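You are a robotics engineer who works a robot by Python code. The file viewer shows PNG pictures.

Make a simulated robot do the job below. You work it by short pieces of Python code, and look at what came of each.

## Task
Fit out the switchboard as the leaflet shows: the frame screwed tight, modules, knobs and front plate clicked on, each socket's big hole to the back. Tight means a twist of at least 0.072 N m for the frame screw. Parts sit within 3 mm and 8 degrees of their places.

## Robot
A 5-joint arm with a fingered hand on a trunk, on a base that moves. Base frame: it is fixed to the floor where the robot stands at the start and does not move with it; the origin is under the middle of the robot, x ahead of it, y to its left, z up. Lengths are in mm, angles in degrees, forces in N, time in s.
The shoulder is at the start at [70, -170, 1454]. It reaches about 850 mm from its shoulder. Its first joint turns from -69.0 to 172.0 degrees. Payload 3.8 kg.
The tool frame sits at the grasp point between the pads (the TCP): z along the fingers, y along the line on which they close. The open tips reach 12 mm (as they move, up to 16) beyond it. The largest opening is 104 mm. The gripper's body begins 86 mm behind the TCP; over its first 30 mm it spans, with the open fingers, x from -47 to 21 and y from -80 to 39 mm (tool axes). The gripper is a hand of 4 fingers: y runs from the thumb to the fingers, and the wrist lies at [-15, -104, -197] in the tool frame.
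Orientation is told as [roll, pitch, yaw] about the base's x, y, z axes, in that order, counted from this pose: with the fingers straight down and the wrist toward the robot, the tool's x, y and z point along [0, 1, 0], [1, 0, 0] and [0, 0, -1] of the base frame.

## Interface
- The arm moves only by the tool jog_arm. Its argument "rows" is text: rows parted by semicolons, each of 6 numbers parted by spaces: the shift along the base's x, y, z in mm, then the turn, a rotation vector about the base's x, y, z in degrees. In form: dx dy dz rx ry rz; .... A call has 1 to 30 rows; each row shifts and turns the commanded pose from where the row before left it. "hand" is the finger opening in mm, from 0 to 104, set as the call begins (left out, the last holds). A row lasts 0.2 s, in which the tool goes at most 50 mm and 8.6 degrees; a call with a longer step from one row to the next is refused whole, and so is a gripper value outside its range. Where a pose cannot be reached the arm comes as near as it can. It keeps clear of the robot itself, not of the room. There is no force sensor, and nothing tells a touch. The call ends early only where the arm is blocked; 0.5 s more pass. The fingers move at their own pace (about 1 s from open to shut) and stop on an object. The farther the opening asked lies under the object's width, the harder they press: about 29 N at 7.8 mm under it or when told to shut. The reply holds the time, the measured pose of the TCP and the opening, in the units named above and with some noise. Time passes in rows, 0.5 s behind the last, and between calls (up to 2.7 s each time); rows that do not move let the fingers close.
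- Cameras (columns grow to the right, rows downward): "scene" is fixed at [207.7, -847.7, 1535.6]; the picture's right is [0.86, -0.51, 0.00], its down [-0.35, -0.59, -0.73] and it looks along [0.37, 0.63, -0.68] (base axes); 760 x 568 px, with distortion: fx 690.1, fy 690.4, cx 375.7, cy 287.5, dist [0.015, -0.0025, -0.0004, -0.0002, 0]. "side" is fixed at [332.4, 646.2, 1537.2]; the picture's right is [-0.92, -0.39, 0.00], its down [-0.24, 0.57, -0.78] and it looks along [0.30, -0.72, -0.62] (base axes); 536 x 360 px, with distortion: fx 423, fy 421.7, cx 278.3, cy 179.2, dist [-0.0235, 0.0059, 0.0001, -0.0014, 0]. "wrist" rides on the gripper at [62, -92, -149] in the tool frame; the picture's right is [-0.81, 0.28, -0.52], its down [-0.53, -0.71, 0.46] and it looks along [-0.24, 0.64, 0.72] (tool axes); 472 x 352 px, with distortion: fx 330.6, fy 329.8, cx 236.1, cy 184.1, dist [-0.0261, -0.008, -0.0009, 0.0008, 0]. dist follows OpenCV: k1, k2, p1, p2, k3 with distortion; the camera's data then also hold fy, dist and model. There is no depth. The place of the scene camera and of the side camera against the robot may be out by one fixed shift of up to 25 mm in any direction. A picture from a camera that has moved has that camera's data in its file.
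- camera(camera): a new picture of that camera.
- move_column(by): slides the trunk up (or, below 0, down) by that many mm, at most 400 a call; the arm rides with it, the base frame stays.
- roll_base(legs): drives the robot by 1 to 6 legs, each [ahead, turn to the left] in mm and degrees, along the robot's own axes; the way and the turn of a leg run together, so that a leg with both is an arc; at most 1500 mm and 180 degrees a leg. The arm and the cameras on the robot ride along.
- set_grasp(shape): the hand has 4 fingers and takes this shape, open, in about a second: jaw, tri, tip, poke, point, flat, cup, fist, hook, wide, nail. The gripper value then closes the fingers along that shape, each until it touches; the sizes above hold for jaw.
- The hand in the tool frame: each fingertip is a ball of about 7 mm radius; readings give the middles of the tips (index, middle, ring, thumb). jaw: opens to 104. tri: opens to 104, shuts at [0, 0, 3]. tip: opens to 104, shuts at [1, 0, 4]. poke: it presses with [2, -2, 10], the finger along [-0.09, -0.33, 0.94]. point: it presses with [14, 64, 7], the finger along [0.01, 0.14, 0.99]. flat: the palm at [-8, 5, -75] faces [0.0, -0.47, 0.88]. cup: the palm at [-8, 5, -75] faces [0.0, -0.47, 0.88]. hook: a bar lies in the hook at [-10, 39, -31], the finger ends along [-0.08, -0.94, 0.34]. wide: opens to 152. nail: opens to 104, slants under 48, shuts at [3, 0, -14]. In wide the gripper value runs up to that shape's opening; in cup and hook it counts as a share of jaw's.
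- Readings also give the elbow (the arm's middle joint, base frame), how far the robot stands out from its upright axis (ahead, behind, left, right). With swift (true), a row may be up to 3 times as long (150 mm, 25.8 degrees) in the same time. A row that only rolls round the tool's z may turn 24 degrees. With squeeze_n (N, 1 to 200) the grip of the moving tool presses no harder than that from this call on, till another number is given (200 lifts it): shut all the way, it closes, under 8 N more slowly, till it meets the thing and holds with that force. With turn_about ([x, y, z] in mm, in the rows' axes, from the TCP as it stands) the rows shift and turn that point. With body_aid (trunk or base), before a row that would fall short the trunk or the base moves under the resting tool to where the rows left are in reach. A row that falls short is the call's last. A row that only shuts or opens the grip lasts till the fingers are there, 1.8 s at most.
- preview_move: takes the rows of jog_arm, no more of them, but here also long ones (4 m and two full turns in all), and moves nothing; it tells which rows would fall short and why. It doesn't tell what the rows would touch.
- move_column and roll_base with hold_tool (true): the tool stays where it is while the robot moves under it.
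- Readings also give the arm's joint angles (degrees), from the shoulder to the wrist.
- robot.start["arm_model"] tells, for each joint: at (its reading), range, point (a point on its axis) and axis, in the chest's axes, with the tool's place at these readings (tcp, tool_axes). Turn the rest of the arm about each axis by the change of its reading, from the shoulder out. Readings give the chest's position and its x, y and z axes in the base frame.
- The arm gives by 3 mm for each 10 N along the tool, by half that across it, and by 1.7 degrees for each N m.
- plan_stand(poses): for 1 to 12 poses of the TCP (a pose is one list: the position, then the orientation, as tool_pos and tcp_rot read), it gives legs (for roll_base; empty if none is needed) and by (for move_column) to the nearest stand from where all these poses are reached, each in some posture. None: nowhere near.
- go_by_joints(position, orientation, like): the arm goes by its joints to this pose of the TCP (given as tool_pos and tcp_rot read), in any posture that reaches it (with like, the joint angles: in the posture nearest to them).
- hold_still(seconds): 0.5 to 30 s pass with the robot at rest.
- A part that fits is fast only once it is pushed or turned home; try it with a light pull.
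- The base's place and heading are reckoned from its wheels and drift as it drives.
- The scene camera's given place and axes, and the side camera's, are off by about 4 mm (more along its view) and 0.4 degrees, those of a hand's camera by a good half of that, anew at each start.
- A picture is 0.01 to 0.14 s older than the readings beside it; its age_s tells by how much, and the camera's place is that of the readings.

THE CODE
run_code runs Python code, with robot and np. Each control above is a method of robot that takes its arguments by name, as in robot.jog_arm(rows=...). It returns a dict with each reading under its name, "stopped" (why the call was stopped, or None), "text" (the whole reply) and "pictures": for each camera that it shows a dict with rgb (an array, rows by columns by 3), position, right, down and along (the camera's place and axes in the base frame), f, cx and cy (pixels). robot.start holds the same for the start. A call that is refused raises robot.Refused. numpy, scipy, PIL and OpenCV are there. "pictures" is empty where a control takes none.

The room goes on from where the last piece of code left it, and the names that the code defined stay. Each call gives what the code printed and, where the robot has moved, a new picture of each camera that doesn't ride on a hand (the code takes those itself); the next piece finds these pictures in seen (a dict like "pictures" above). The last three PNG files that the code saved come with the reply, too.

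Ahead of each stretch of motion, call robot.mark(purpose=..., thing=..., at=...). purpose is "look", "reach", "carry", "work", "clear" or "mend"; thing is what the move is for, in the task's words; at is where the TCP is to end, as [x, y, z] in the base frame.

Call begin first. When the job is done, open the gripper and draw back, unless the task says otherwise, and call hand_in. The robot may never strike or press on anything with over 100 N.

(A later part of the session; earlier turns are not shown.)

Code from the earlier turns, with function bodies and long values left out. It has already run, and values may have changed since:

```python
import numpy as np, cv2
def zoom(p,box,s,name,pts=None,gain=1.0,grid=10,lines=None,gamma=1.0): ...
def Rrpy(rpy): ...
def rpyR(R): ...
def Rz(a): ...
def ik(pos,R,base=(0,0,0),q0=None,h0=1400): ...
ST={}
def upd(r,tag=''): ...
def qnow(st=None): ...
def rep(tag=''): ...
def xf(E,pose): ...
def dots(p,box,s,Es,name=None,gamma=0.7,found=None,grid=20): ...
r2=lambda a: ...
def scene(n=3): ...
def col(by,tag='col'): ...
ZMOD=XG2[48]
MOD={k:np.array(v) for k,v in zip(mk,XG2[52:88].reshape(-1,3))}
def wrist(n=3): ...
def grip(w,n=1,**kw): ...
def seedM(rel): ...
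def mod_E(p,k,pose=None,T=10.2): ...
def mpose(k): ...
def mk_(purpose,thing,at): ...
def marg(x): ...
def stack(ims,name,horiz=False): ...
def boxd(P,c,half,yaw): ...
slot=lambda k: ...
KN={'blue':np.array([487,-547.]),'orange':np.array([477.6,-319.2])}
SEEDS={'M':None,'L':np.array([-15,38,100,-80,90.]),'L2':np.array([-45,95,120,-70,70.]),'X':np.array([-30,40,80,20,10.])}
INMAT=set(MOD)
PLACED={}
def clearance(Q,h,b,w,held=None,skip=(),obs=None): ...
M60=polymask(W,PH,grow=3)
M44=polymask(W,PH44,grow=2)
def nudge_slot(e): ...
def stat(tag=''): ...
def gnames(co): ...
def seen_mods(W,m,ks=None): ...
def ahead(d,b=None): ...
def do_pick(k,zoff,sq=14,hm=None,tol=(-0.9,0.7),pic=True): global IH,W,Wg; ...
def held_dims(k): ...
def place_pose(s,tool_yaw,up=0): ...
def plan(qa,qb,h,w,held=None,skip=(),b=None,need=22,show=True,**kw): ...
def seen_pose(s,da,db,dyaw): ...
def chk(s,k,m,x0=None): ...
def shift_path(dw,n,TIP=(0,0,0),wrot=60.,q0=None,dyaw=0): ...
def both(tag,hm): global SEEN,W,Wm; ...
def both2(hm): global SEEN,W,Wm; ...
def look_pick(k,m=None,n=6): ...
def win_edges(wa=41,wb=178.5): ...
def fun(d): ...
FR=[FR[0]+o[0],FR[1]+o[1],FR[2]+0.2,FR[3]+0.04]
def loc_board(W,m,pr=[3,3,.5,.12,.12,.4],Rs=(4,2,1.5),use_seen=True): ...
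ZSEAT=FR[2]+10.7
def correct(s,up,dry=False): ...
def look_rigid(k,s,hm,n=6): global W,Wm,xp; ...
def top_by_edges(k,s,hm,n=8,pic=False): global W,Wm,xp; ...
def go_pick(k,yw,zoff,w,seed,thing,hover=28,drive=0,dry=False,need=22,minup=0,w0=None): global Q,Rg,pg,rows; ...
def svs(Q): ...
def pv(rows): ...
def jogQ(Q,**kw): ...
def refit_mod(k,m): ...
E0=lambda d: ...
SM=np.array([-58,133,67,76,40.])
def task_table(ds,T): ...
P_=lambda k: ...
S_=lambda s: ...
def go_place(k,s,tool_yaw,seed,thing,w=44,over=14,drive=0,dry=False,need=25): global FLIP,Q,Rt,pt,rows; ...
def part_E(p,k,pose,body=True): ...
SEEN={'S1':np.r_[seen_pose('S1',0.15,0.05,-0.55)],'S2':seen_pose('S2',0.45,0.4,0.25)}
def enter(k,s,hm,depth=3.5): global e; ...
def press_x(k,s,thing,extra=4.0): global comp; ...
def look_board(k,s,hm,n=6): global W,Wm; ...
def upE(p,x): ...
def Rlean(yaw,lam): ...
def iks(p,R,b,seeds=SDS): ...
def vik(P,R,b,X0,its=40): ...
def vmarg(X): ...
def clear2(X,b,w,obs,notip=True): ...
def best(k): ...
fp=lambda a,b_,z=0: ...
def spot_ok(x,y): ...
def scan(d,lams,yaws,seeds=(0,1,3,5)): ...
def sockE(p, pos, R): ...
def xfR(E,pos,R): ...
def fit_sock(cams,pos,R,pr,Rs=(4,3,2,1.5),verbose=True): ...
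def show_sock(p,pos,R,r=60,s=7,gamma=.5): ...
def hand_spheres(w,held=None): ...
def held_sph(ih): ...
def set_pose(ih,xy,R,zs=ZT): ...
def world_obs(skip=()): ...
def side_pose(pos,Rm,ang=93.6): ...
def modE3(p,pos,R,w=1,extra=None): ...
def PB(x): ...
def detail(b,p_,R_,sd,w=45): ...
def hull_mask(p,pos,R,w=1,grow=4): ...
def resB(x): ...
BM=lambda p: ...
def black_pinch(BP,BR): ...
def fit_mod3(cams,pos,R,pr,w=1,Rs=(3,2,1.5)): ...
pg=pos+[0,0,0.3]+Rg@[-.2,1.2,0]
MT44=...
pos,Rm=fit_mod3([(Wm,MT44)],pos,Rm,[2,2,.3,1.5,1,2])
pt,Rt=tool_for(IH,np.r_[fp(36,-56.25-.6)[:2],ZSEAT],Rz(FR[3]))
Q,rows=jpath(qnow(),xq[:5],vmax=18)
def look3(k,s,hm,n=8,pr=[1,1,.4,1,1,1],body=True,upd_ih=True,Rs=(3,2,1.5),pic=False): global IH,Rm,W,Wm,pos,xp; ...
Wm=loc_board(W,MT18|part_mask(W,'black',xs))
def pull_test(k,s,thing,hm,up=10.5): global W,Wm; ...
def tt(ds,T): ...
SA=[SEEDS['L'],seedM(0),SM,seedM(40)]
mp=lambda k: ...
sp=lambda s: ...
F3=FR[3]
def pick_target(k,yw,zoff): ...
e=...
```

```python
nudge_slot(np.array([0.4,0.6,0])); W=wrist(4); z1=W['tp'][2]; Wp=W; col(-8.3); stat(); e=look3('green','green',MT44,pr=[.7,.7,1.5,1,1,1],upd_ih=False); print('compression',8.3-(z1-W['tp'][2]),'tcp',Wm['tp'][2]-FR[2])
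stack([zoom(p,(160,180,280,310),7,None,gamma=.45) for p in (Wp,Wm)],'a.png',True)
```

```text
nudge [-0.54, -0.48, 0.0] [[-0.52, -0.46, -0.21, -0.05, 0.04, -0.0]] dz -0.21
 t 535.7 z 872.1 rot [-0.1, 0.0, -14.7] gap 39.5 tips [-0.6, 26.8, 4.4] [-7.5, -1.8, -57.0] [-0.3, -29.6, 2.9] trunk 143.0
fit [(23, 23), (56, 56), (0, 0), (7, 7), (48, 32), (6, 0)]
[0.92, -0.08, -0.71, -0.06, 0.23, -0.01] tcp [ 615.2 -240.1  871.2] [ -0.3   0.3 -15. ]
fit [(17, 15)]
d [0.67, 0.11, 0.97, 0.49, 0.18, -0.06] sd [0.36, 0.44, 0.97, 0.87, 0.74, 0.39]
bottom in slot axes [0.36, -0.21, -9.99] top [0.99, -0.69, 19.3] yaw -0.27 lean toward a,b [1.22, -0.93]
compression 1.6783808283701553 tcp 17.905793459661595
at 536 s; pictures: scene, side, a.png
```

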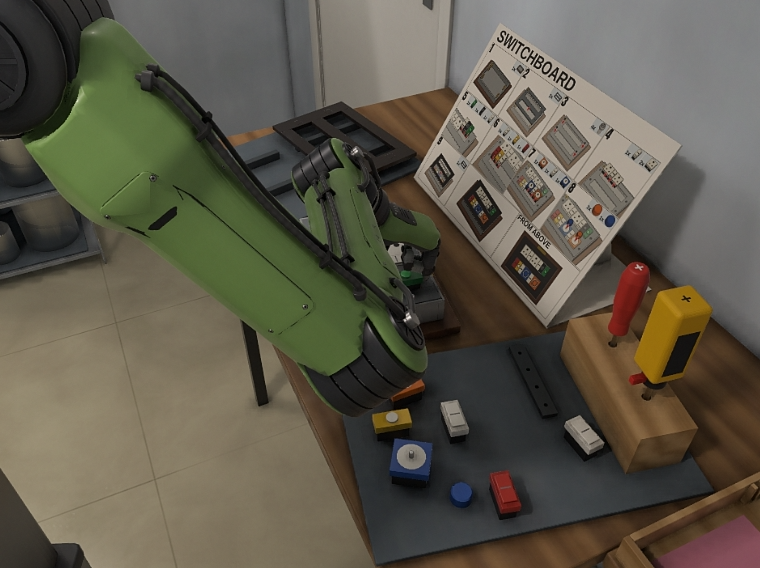

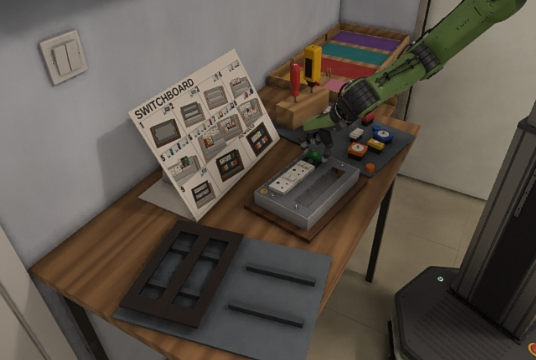

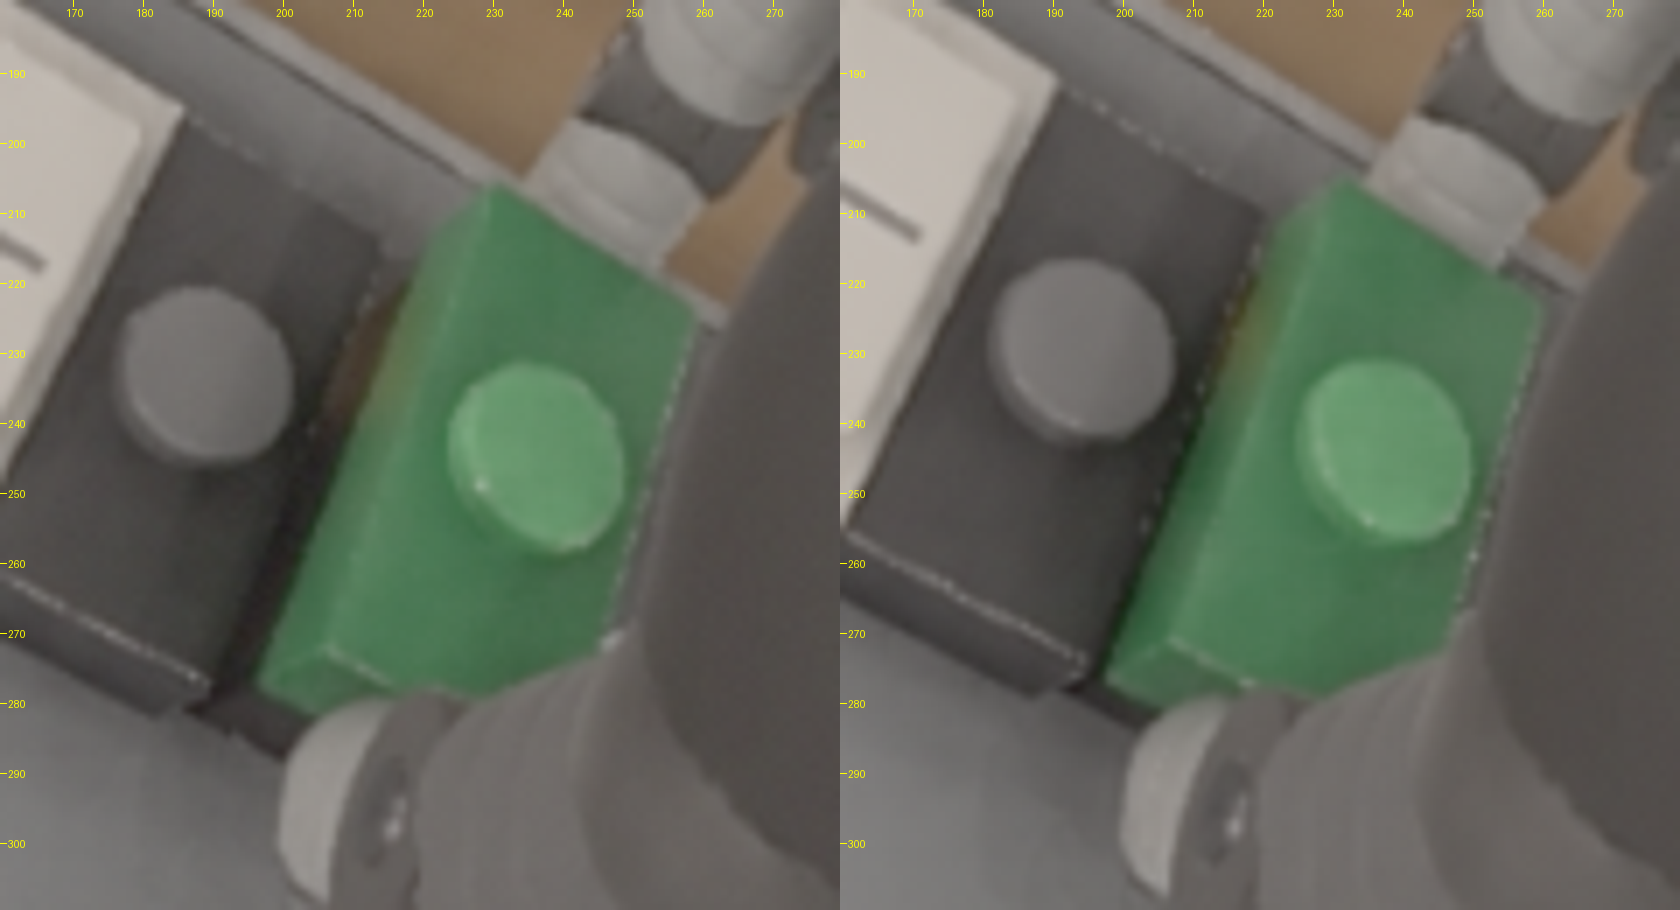

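```python
Wp=Wm; z1=W['tp'][2]; col(-3.2); stat(); e=look3('green','green',MT44,pr=[.7,.7,1.5,1,1,1],upd_ih=False); print('moved',(z1-W['tp'][2]),'tcp',Wm['tp'][2]-FR[2])
stack([zoom(p,(160,180,280,310),7,None,gamma=.45) for p in (Wp,Wm)],'a.png',True)
```

```text
t 536.3 z 867.5 rot [-0.1, 0.0, -14.7] gap 39.5 tips [-0.6, 26.8, 4.4] [-7.5, -1.8, -57.0] [-0.2, -27.7, 3.0] trunk 146.0
fit [(24, 24), (56, 56), (0, 0), (8, 8), (48, 33), (6, 0)]
[0.5, -0.08, -0.37, -0.05, 0.28, -0.03] tcp [ 615.2 -239.7  867.4] [ -0.3   0.2 -15. ]
fit [(17, 16)]
d [0.13, -0.01, 0.39, 0.38, 0.16, -0.1] sd [0.36, 0.44, 0.98, 0.85, 0.86, 0.37]
bottom in slot axes [-0.19, -0.03, -14.35] top [0.37, -0.46, 14.94] yaw -0.32 lean toward a,b [1.09, -0.84]
moved 4.112078237217702 tcp 14.129734890304576
at 536 s; pictures: scene, side, a.png
```

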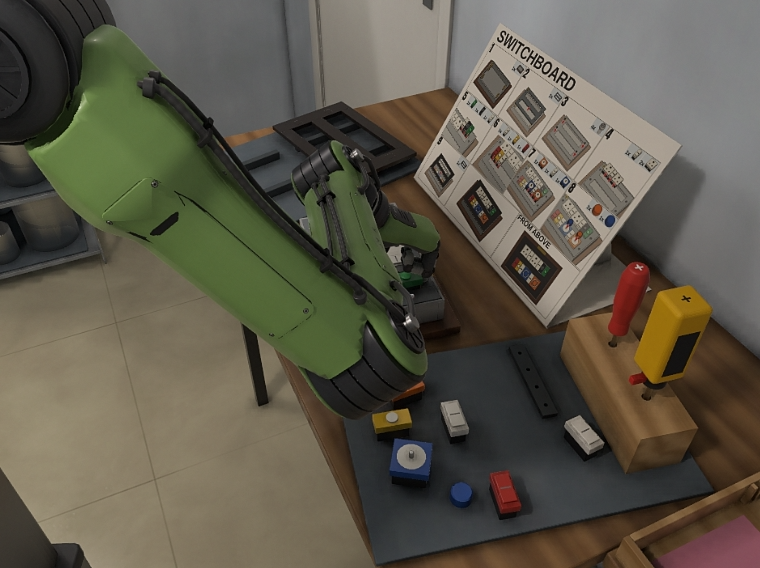

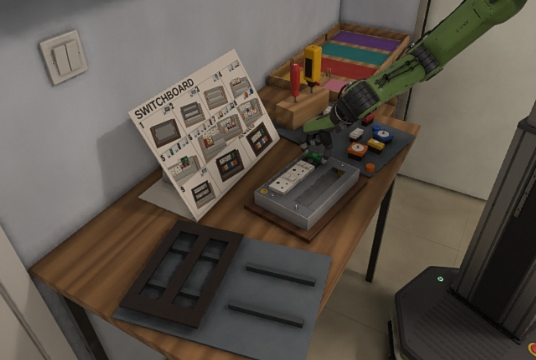

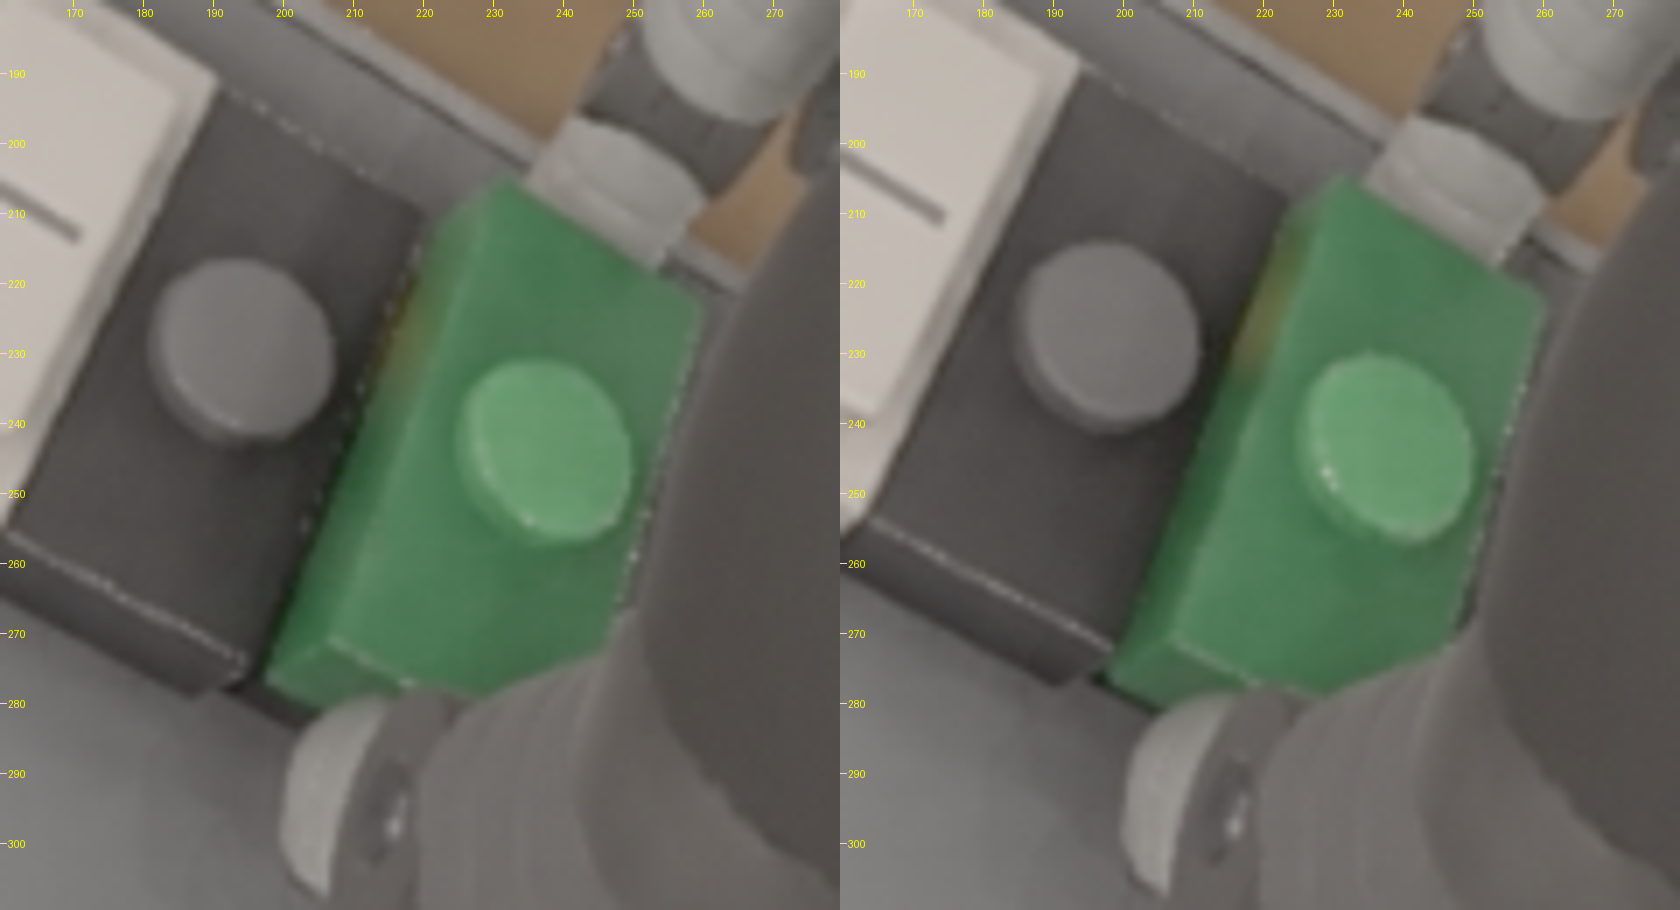

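```python
def top_press(k,s,thing,w=20,rel=51,tz=17.5,up=18.5):
    global W,Wm
    robot.mark(**mk_('work',thing+' (press it home from above)',np.r_[slot(s)[:2],FR[2]+23]))
    grip(rel,1); col(up); grip(w,1,squeeze_n=14)
    W=wrist(5); Wp=W; z1=W['tp'][2]; dd=z1-FR[2]-tz; col(-dd); stat('press')
    W=wrist(5); print('tcp',W['tp'][2]-FR[2],'compression',dd-(z1-W['tp'][2]))
    stack([zoom(p,(150,170,290,330),6,None,gamma=.45) for p in (Wp,W)],'b.png',True); return W['tp'][2]-FR[2]
z=top_press('green','green','green push-button module')
if z<24.5: pull_test('green','green','green push-button module',MT44)
```

```text
grip 51 gap 50.6 tips [[-0.3, 32.6, 3.9], [-8.5, -4.4, -48.8], [-25.0, -7.2, -56.7], [0.2, -34.3, 2.9]] t 537.6
grip 20 gap 18.2 tips [[-0.1, 16.1, 3.8], [-9.1, -4.0, -47.5], [-25.0, -7.2, -54.5], [-0.2, -18.9, 2.9]] t 539.7
press t 540.6 z 878.1 rot [-0.1, -0.4, -14.8] gap 20.3 tips [0.0, 17.2, 3.8] [-8.7, -2.9, -46.9] [0.3, -16.7, 3.4] trunk 142.0
tcp 24.35490517447454 compression 6.854905174474538
grip 51 gap 50.5 tips [[-0.3, 31.8, 3.7], [-8.7, -2.9, -46.9], [-25.0, -7.2, -54.5], [0.2, -34.0, 2.9]] t 542.4
grip 0 gap 37.2 tips [[0.1, 25.8, 3.8], [-9.1, -4.3, -50.1], [-24.6, -7.4, -57.6], [0.5, -27.8, 3.4]] t 544.4
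pull t 545.1 z 870.4 rot [-0.3, -0.1, -15.0] gap 37.0 tips [0.1, 25.8, 3.8] [-8.7, -3.6, -51.1] [0.5, -27.8, 3.4] trunk 142.0
tcp from 12.615918363091737 to 17.19876126842962
at 545 s; pictures: scene, side, b.png, a.png
```

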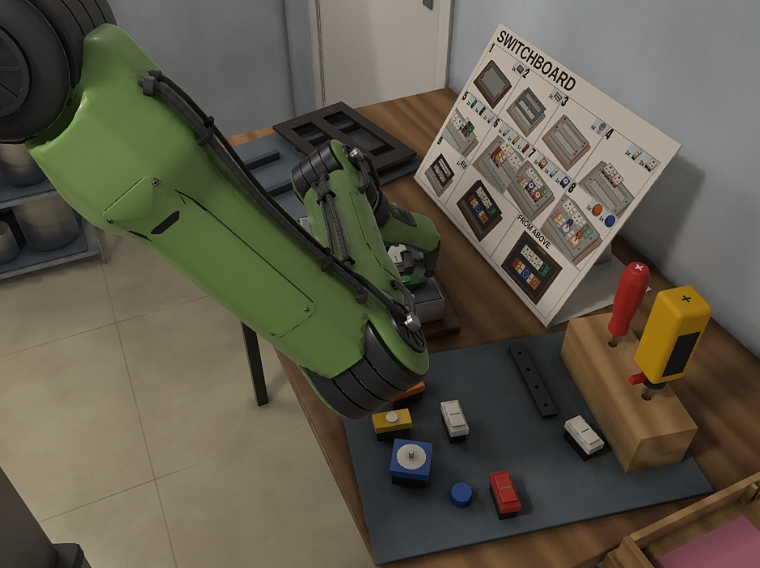

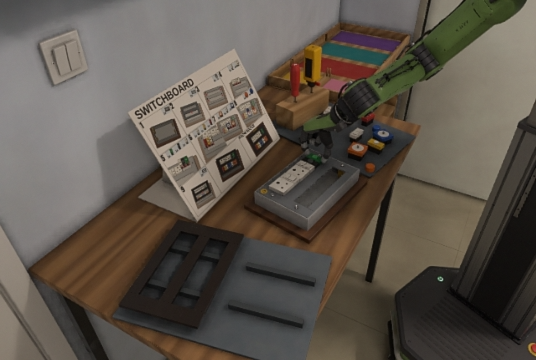

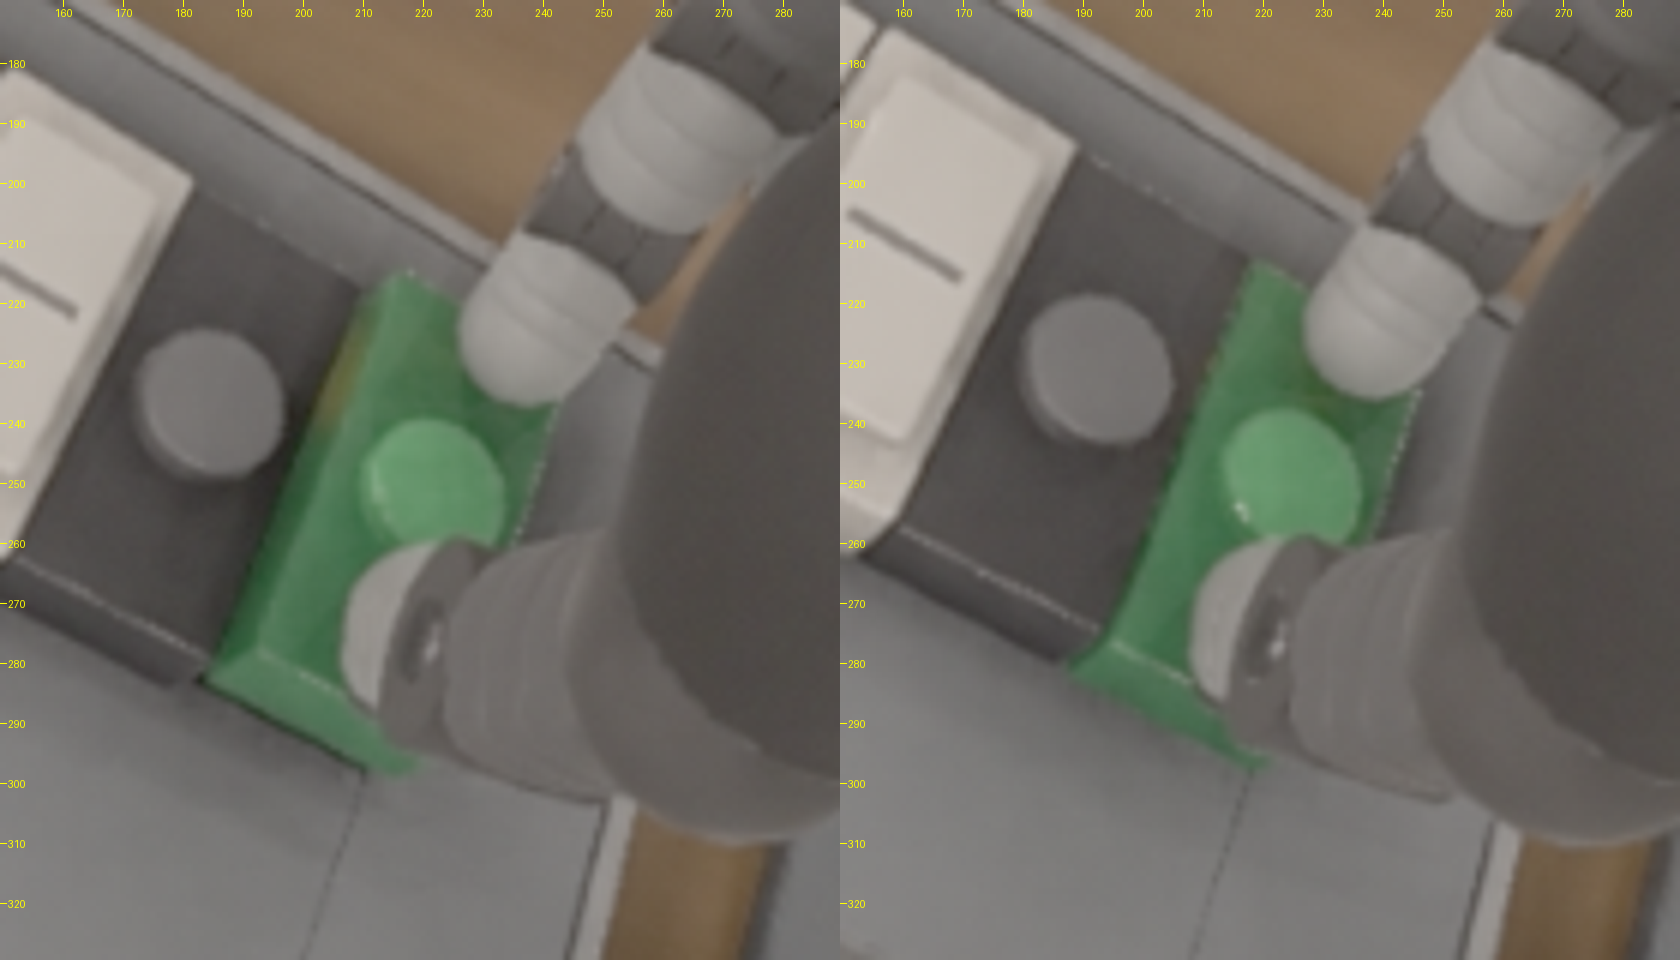

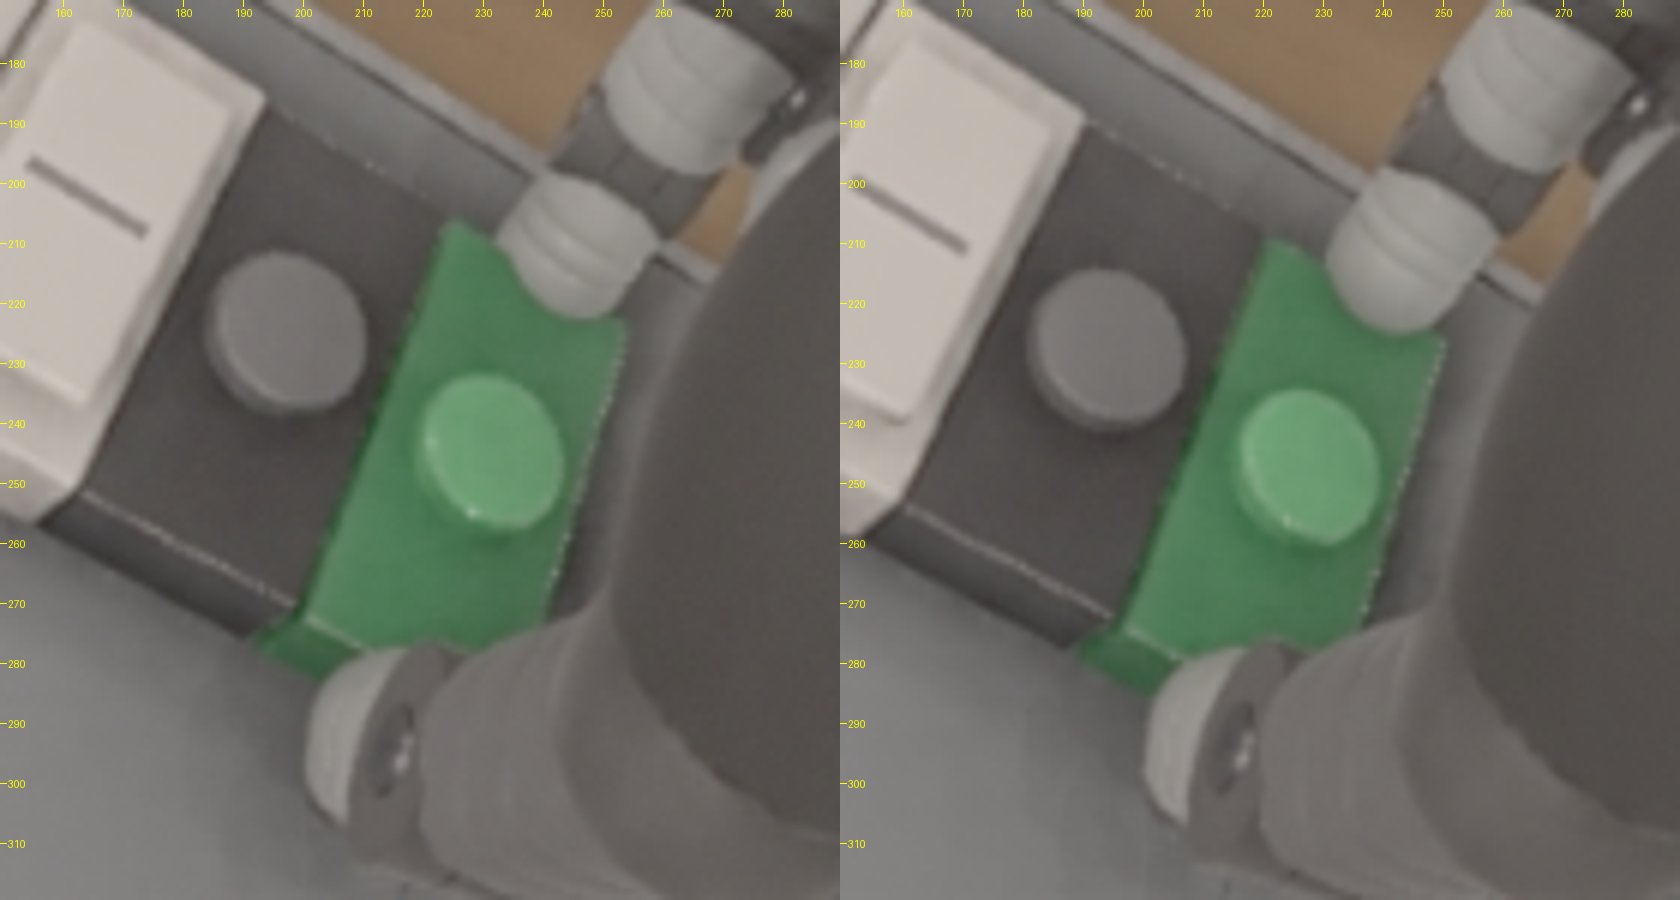

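```python
PLACED['green']='green'; SEEN['green']=seen_pose('green',0.3,-0.6,0)
print({k:r2(MOD[k]) for k in INMAT},KN)
def tiproom(k,yw,w,dx=0,zoff=-1):
    R=Rrpy([0,0,yw]); p=np.r_[MOD[k][:2],ZMOD+zoff]+R@[dx,0,0]; y=w/2+7
    S=np.array([[0,y,3.7,8.5],[0,y+4,-10,10],[0,y+9,-24,12],[0,-y-.5,2.8,9],[0,-y-4,-12,11],[0,-y-6,-32,16]]); P=S[:,:3]@R.T+p
    return min((round(float((boxd(P,c,hf,y_)-S[:,3]).min()),1),n) for n,c,hf,y_ in world_obs((k,)) if n!='table')
for w in (27,30):
    print(w,[(dx,tiproom('yellow',70.9,w,dx)) for dx in (-14,-10,-6,0,6,10)])
print('x',tiproom('yellow',-19.1,53))
for k,yw,w in (('red',69.7,55),('W1',72.2,55),('W3',86.4,55),('orange',83.2,55),('blue',-39.4,55)): print(k,tiproom(k,yw,w))
ps=scene(6); zoom(ps,(325,350,480,520),7,'a.png',gamma=.6,grid=20)
```

```text
{'W1': [552.61, -450.71, 72.23], 'W3': [671.6, -549.31, 86.38], 'red': [542.88, -561.4, 69.69], 'orange': [527.69, -368.49, -6.84], 'blue': [475.76, -472.82, -39.4], 'yellow': [484.73, -415.44, -19.09]} {'blue': array([ 505.2, -530.8]), 'orange': array([ 477.6, -319.2])}
27 [(-14, (2.1, 'orange')), (-10, (1.5, 'orange')), (-6, (0.9, 'blue')), (0, (-1.2, 'blue')), (6, (-1.2, 'blue')), (10, (1.1, 'blue'))]
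30 [(-14, (1.2, 'orange')), (-10, (0.7, 'orange')), (-6, (-0.5, 'blue')), (0, (-2.6, 'blue')), (6, (-2.5, 'blue')), (10, (0.1, 'blue'))]
x (18.3, 'W1')
red (31.7, 'knobblue')
W1 (18.1, 'orange')
W3 (4.1, 'block')
orange (7.3, 'yellow')
blue (18.9, 'knobblue')
at 545 s; pictures: a.png
```

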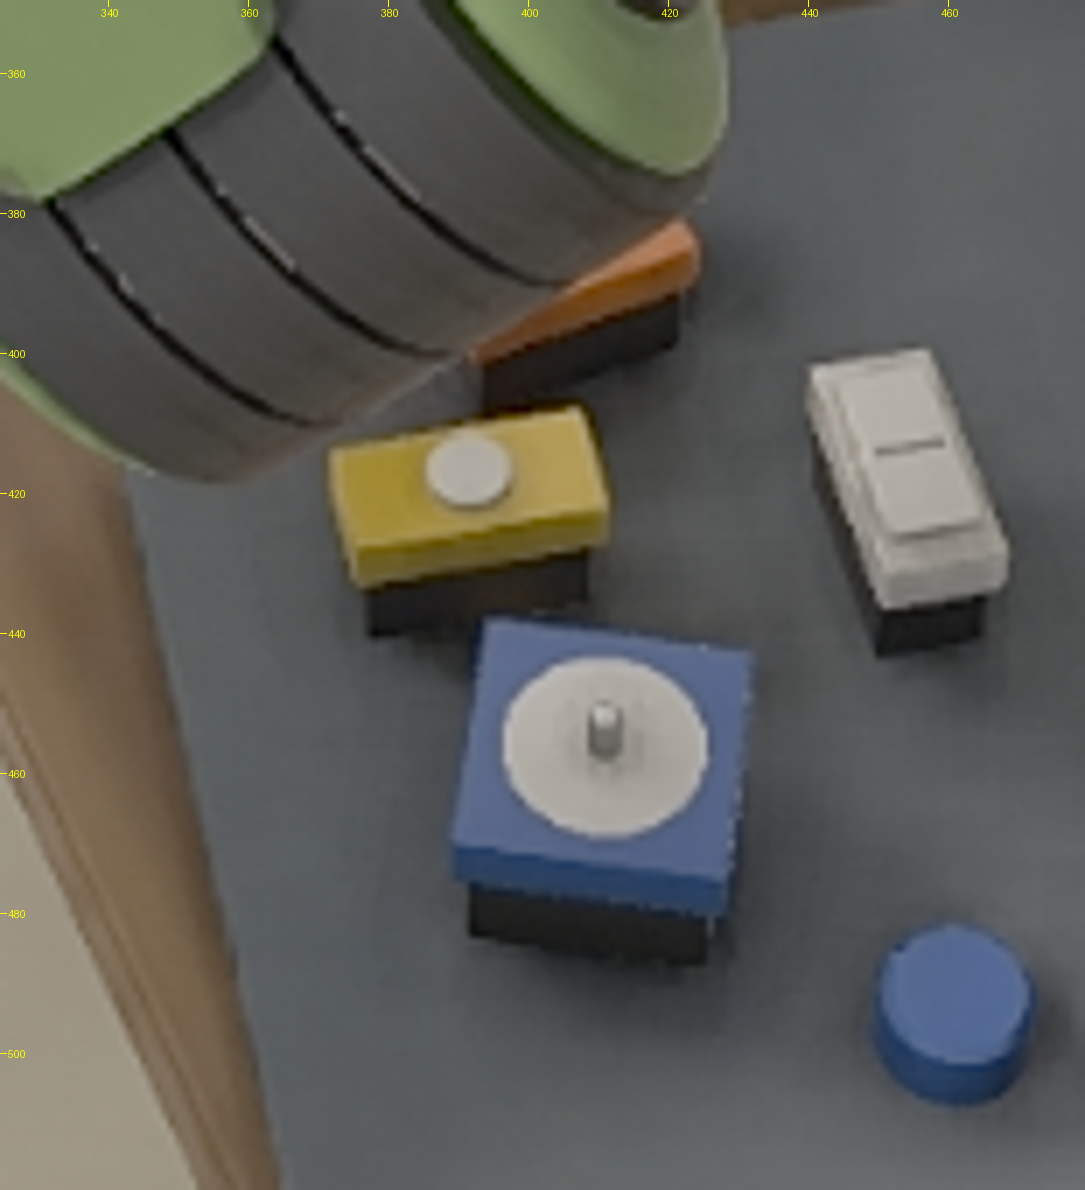

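```python
obs=world_obs(('yellow',))
for d in (0,-20):
  for lam in (-8,-4,0,4,8):
    X,e=vik(mp('yellow'),Rlean(-19.1,lam)[None],ahead(d),np.r_[SEEDS['L'],1280],its=60); o='pick %s e%.1f m%.0f'%(np.round(X[0]),e[0],vmarg(X)[0])
    for d2 in (45,60,75):
        X2,e2=vik(sp('yellow'),Rlean(F3+180,lam)[None],ahead(d2),np.r_[SM,1170],its=80); o+=' | d%d h%.0f m%.0f%s'%(d2,X2[0,5],vmarg(X2)[0],'' if e2[0]<.3 else '!')
    print(d,lam,o)
tt((45,60,70,80),[(s,sp(s),F3+180,SA) for s in ('red','yellow','Wc')])
```

```text
0 -8 pick [ -51.   50.  131.  -93.  114. 1308.] e0.0 m13 | d45 h1158 m15 | d60 h1184 m12 | d75 h1207 m10
0 -4 pick [ -56.   56.  133.  -90.  124. 1298.] e0.0 m10 | d45 h1151 m14 | d60 h1179 m12 | d75 h1202 m9
0 0 pick [ -65.   67.  137.  -87.  139. 1280.] e0.0 m1 | d45 h1142 m11 | d60 h1172 m11 | d75 h1197 m8
0 4 pick [ -66.  108.  141.  -93.  172. 1304.] e240.2 m0 | d45 h1131 m9 | d60 h1164 m10 | d75 h1191 m7
0 8 pick [ -66.  115.  142. -101.  172. 1326.] e308.0 m0 | d45 h1119 m7 | d60 h1156 m8 | d75 h1184 m6
-20 -8 pick [ -46.   48.  129.  -95.  110. 1312.] e0.0 m15 | d45 h1158 m15 | d60 h1184 m12 | d75 h1207 m10
-20 -4 pick [ -50.   52.  131.  -91.  117. 1306.] e0.0 m13 | d45 h1151 m14 | d60 h1179 m12 | d75 h1202 m9
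-20 0 pick [ -56.   58.  134.  -88.  128. 1292.] e0.0 m10 | d45 h1142 m11 | d60 h1172 m11 | d75 h1197 m8
-20 4 pick [ -66.   73.  138.  -85.  147. 1270.] e1.6 m0 | d45 h1131 m9 | d60 h1164 m10 | d75 h1191 m7
-20 8 pick [ -66.  111.  140.  -94.  172. 1305.] e245.5 m0 | d45 h1119 m7 | d60 h1156 m8 | d75 h1184 m6
45 red h1068 m8|yellow h1142 m11|Wc h1187 m9
60 red h1120 m10|yellow h1172 m11|Wc h1209 m6
70 red h1145 m11|yellow h1189 m9|Wc h1223 m5
80 red h1165 m12|yellow h1204 m7|Wc h1235 m4
at 545 s; pictures: none, as the robot has not moved
```

```python
LEAN=[0.]
def pick_target(k,yw,zoff):
    R=Rlean(yw,LEAN[0]); return np.r_[MOD[k][:2],ZMOD+zoff-3.6]-R@[0.2,-0.6,3.6]+[0,0,3.6]*np.array([0,0,0])+[0,0,0],R
def pick_target(k,yw,zoff):
    R=Rlean(yw,LEAN[0]); return np.r_[MOD[k][:2],ZMOD+zoff-3.6]-R@[0.2,-0.6,3.6],R
LEAN[0]=-6; print(pick_target('yellow',-19.1,-1)[0],MOD['yellow'])
robot.mark(**mk_('clear','green push-button module',Wm['tp']+[0,0,40]))
grip(55,1,squeeze_n=8)
go_pick('yellow',-19.1,-1.0,55,[-53,53,132,-91,118],'yellow lamp module',minup=32,dry=True)
```

```text
[ 485.4 -415.5  834.8] [ 484.7 -415.4  -19.1]
grip 55 gap 54.7 tips [[0.2, 34.2, 3.5], [-9.1, -3.7, -48.0], [-25.0, -6.5, -56.2], [-0.7, -35.8, 3.2]] t 546.3
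pick [ -53.4   52.9  131.6  -91.2  118.6 1304.5] 0.0 mg 12.36
plan cost 2.6 viol 0.0 rows 7 maxstep 38 mm 1.7 deg 7.4 joint
   0 [ 613. -241.  902.] tilt 0 [-11.  38. 108. -92.  86.] 26 tip green
   1 [ 600. -259.  901.] tilt 1 [-16.  39. 112. -92.  90.] 23 tip green
   2 [ 582. -284.  900.] tilt 1 [-22.  41. 116. -92.  95.] 36 tip box
   4 [ 538. -343.  900.] tilt 2 [-36.  47. 124. -91. 106.] 51 tip orange-shaft
   6 [ 498. -397.  903.] tilt 5 [-49.  51. 130. -91. 116.] 48 tip orange-shaft
   7 [ 485. -415.  905.] tilt 6 [-53.  53. 132. -91. 119.] 57 tip yellow
at 546 s; pictures: scene, side
```

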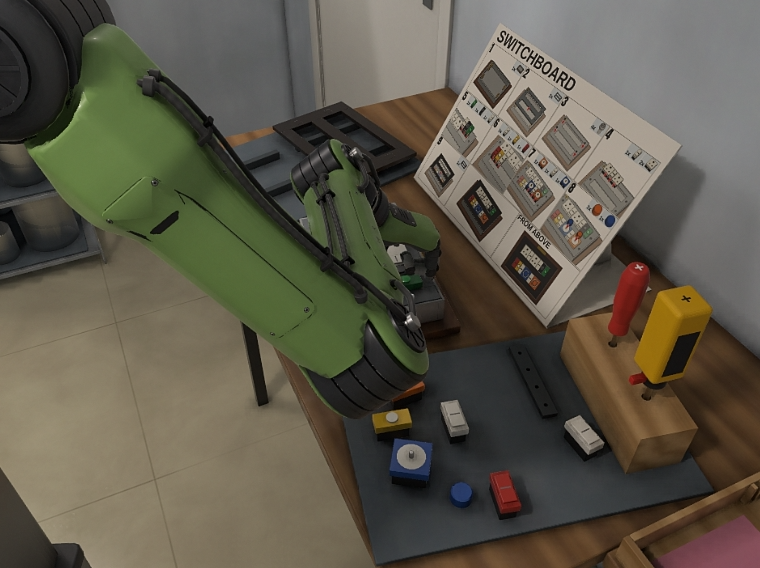

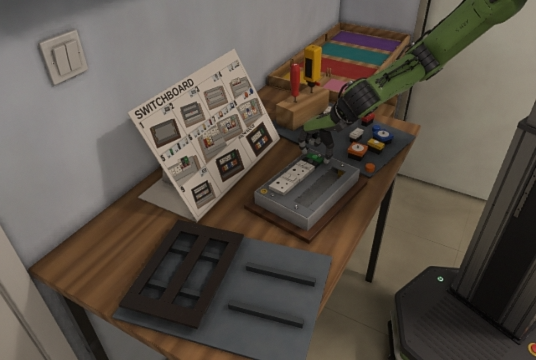

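```python
go_pick('yellow',-19.1,-1.0,55,[-53,53,132,-91,118],'yellow lamp module',minup=32)
print(r2(Rz(19.1)@(pg-Wm['tp'])))
dots(Wm,(100,130,320,350),5,[np.vstack([xf(mod_E(Wm,k),mpose(k)) for k in seen_mods(Wm,M44|M60)])],'a.png',gamma=.6)
```

```text
pick [ -53.4   52.9  131.6  -91.2  118.6 1304.5] 0.0 mg 12.36
 t 550.3 tcp [486.8, -415.9, 862.8] [-6.0, 0.2, -18.8] gap 55.0 q [-53.3  52.6 130.8 -90.4 118.2] h 1337.5 base [  50.7 -353.5   61.6] model err [ 0.1 -0.5 -1.3] [0.1, -0.01, -0.05] 
fit [(22, 20), (6, 6), (0, 0), (91, 88), (7, 6), (63, 62)]
[-0.42, 1.86, 0.24, -0.09, 0.04, -0.07] tcp [ 486.8 -415.6  863. ] [ -6.1   0.2 -19.1]
['W1', 'W3', 'red', 'orange', 'blue', 'yellow'] off [2.35, -1.85, 27.07] yaw err 0.01
[-1.37, -0.37, -28.16]
at 550 s; pictures: scene, side, a.png
```

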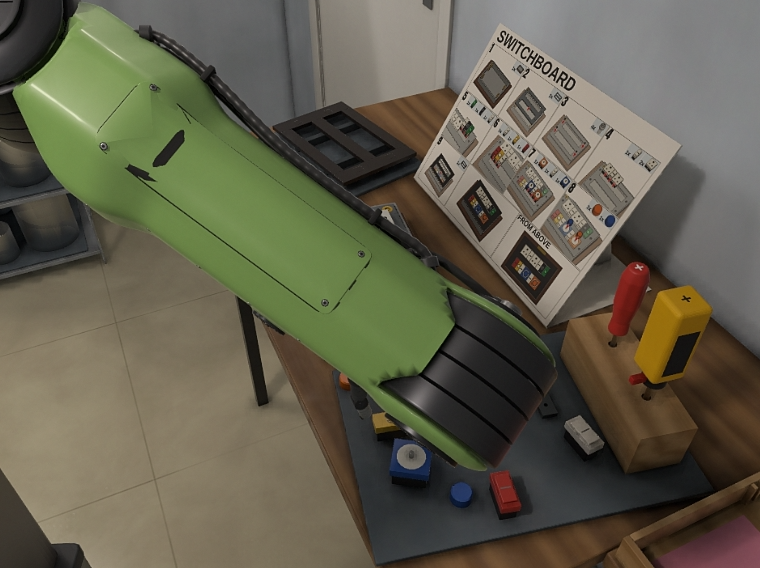

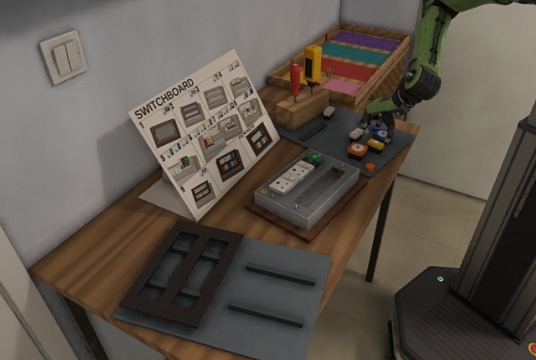

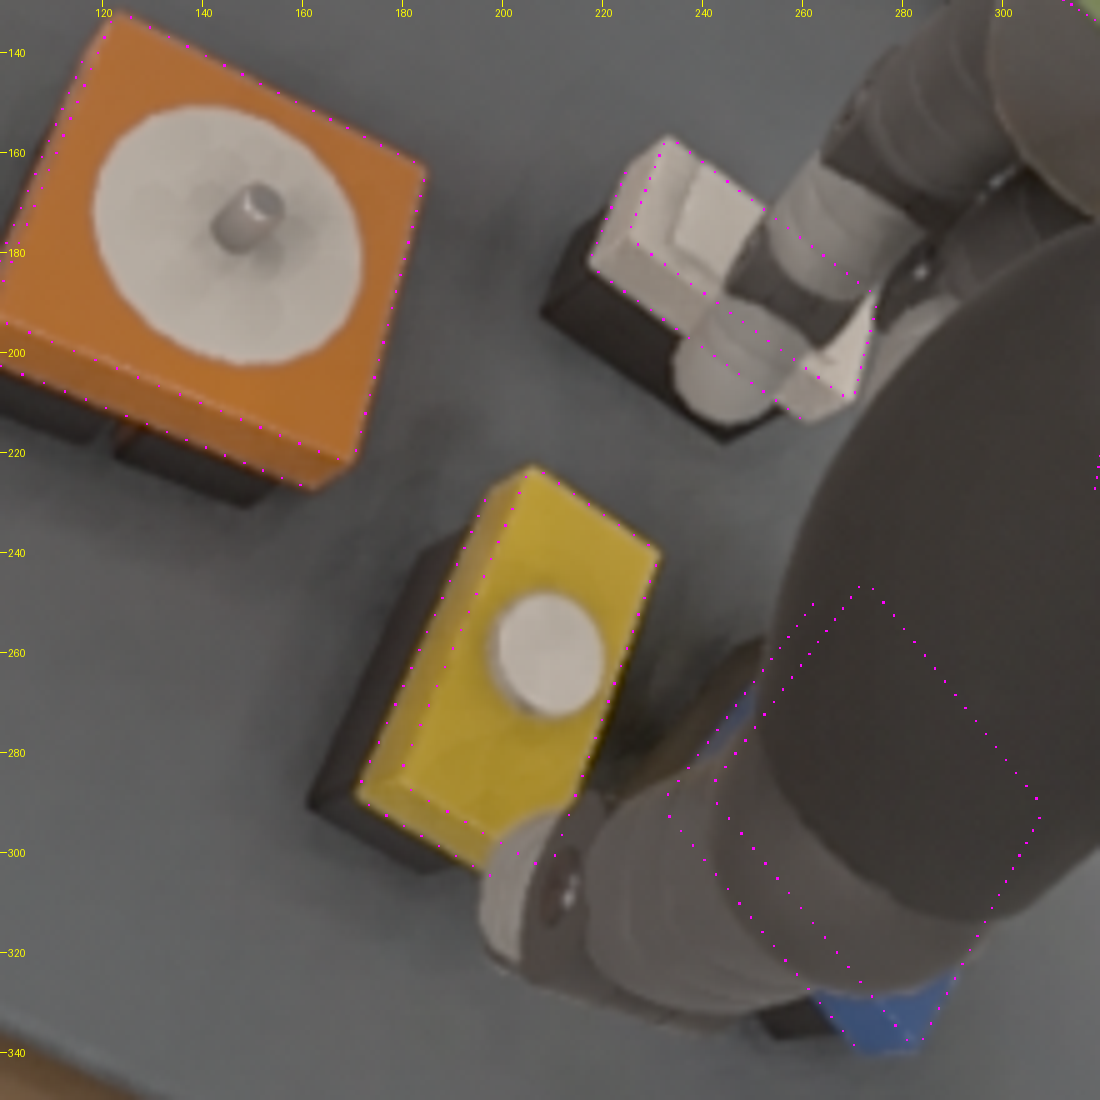

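```python
WOR=Wm
do_pick('yellow',-0.8,sq=5,hm=MT44,tol=(-1.2,1.0),pic=False)
assert 36<ST['finger_gap']<46
go_place('yellow','yellow',FR[3]+180,SM,'yellow lamp module',w=42,over=12,drive=60,dry=True)
```

```text
t 551.2 z 835.4 rot [-6.0, 0.3, -18.8] gap 55.0 tips [0.2, 34.2, 3.5] [-9.0, -3.9, -47.2] [-0.7, -35.8, 3.2] trunk 180.0
fit [(3, 3), (13, 8), (0, 0), (98, 90), (23, 20), (31, 30)]
[-0.18, 0.68, 0.01, -0.11, 0.05, 0.0] tcp [ 487.2 -415.7  834.7] [ -6.2   0.3 -19.1]
off [-0.65, -2.45, -1.06]
grip 0 gap 39.2 tips [[0.0, 26.0, 4.0], [-8.2, -4.7, -52.0], [-24.9, -7.5, -60.5], [0.6, -29.2, 3.4]] t 552.5
fit [(22, 22), (13, 9), (0, 0), (99, 89), (30, 25)]
[-0.39, 0.82, 0.13, -0.16, 0.09, -0.1] tcp [ 487.3 -415.6  834.6] [ -6.2   0.4 -19.2]
fit [(57, 52)]
part [486.91, -416.23, 835.82, -19.77, -0.6, 0.25] d [2.18, -0.79, -0.02, -0.68, -0.6, 0.25] sd [0.09, 0.09, 0.12, 0.17, 0.15, 0.22]
in hand [-0.87, -0.2, -1.12] yaw in hand -0.6
place [579.04, -91.05, 862.8] [ -5.6   0.1 165.9] [ -54.3  131.1   92.2   50.7   37.2 1178.3] 0.0 mg 11.67
plan cost 19.2 viol 0.7 rows 30 maxstep 18 mm 7.6 deg 7.6 joint
   0 [ 488. -416.  837.] tilt 6 [-53.  52. 130. -90. 118.] 4 held table
   1 [ 490. -416.  854.] tilt 8 [-55.  56. 134. -93. 118.] 15 held blue
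   2 [ 491. -413.  869.] tilt 9 [-56.  59. 136. -95. 117.] 19 held blue
   4 [ 495. -401.  891.] tilt 13 [-57.  65. 140. -96. 113.] 27 held orange
   8 [ 507. -353.  908.] tilt 16 [-58.  76. 142. -87. 101.] 31 held orange-shaft
   12 [ 520. -284.  908.] tilt 16 [-56.  87. 138. -67.  87.] 27 held box
   16 [ 527. -215.  912.] tilt 15 [-54.  99. 130. -40.  75.] 28 held box
   20 [ 531. -167.  928.] tilt 13 [-52. 110. 119. -10.  63.] 44 held box
   24 [ 537. -146.  956.] tilt 10 [-51. 120. 107.  19.  52.] 72 held box
   28 [ 546. -143.  985.] tilt 7 [-53. 128.  97.  42.  42.] 102 held box
   29 [ 548. -143.  991.] tilt 6 [-54. 130.  94.  47.  39.] 107 held W4
   30 [ 550. -144.  996.] tilt 6 [-54. 131.  92.  51.  37.] 111 held W4
drive clearance (np.float64(104.78550089901739), ('held', 'W2'))
at 553 s; pictures: scene, side
```

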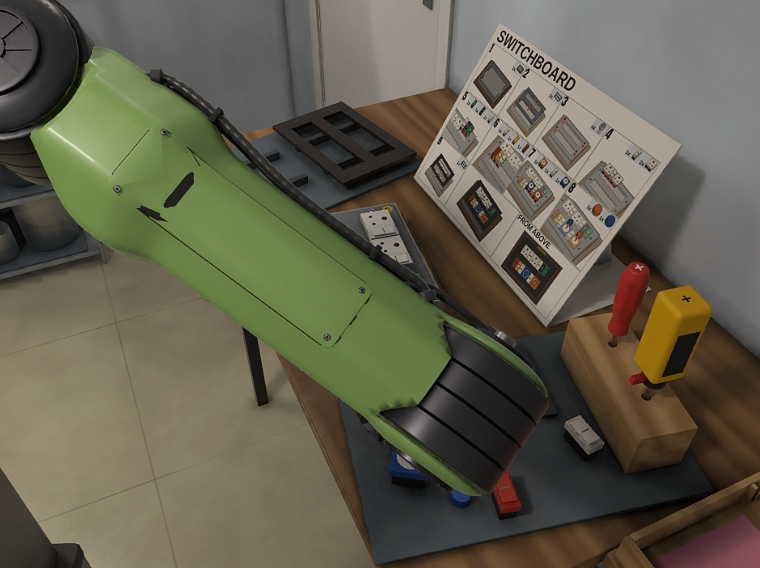

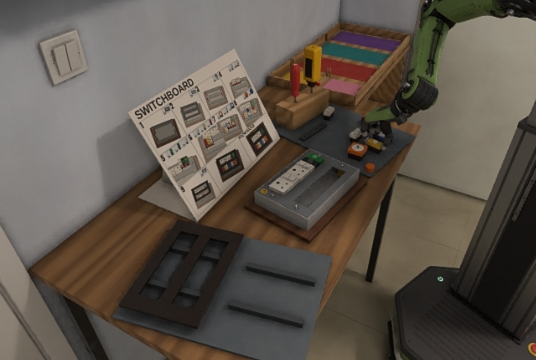

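```python
def carry(k,s,tool_yaw,seed,thing,lift,drive=0,over=12,w=42,dry=False,need=25):
    global pt,Rt,FLIP,Q,rows
    pt,Rt,FLIP=place_pose(s,tool_yaw); b=ahead(drive); xq,e=ik(pt,Rt,b,seed,1250); print('place',r2(pt),rpyR(Rt),xq,r2(e),'mg',r2(marg(xq))); assert e<.3
    h=ST['chest position'][2]; Q,rows,viol=plan(qnow(),xq[:5],h+lift,w,held=held_dims(k),need=need,show=5)
    if drive:
        c=min((clearance(xq[:5],h+lift,ahead(d),w,held_dims(k))[0][0],clearance(xq[:5],h+lift,ahead(d),w,held_dims(k))[1][0]) for d in np.linspace(0,drive,14)); print('drive clearance',c); assert c[0]>20
    if dry: return
    assert viol<6
    robot.mark(**mk_('carry',thing,pt))
    if lift: col(lift)
    jogQ(Q)
    if drive:
        r=upd(robot.roll_base(legs=[[float(drive),0]]),'base'); assert not r['stopped'],r['text']
    W_=wrist(2); d=pt[2]+18.6+over-W_['tp'][2]; print('tcp',W_['tp'],'down',d)
    assert np.linalg.norm((W_['tp']-pt)[:2])<15
    if d<-3: col(d)
    rep()
carry('yellow','yellow',FR[3]+180,SM,'yellow lamp module',lift=50,drive=60)
e=look3('yellow','yellow',MT44,pr=[1,1,.4,2,1,1],pic=True)
```

```text
place [579.04, -91.05, 862.8] [ -5.6   0.1 165.9] [ -54.3  131.1   92.2   50.7   37.2 1178.3] 0.0 mg 11.67
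plan cost 12.7 viol 0.4 rows 30 maxstep 14 mm 7.6 deg 6.0 joint
   0 [ 488. -416.  887.] tilt 6 [-53.  52. 130. -90. 118.] 29 held blue
   1 [ 487. -410.  888.] tilt 6 [-54.  54. 131. -88. 116.] 30 held orange
   2 [ 486. -403.  890.] tilt 6 [-55.  55. 132. -86. 115.] 27 held orange
   5 [ 484. -375.  894.] tilt 7 [-57.  61. 133. -76. 108.] 25 held orange-shaft
   10 [ 488. -316.  901.] tilt 7 [-59.  74. 130. -54.  95.] 44 held orange
   15 [ 503. -252.  916.] tilt 4 [-58.  90. 123. -26.  80.] 32 held box
   20 [ 521. -200.  951.] tilt 2 [-56. 106. 112.   4.  64.] 68 held box
   25 [ 538. -166. 1001.] tilt 4 [-54. 120. 101.  31.  49.] 117 held W4
   29 [ 548. -148. 1038.] tilt 5 [-54. 129.  94.  48.  39.] 150 held W4
   30 [ 550. -144. 1046.] tilt 6 [-54. 131.  92.  51.  37.] 157 held W4
drive clearance (np.float64(153.2277006295642), ('held', 'W2'))
Traceback (most recent call last):
  File "code386", line 18, in <module>
    carry('yellow','yellow',FR[3]+180,SM,'yellow lamp module',lift=50,drive=60)
    ~~~~~^^^^^^^^^^^^^^^^^^^^^^^^^^^^^^^^^^^^^^^^^^^^^^^^^^^^^^^^^^^^^^^^^^^^^^
  File "code386", line 11, in carry
    jogQ(Q)
    ~~~~^^^
  File "code281", line 15, in jogQ
    raise RuntimeError('preview short: '+str(ok))
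RuntimeError: preview short: {30: False}
at 554 s; pictures: scene, side
```

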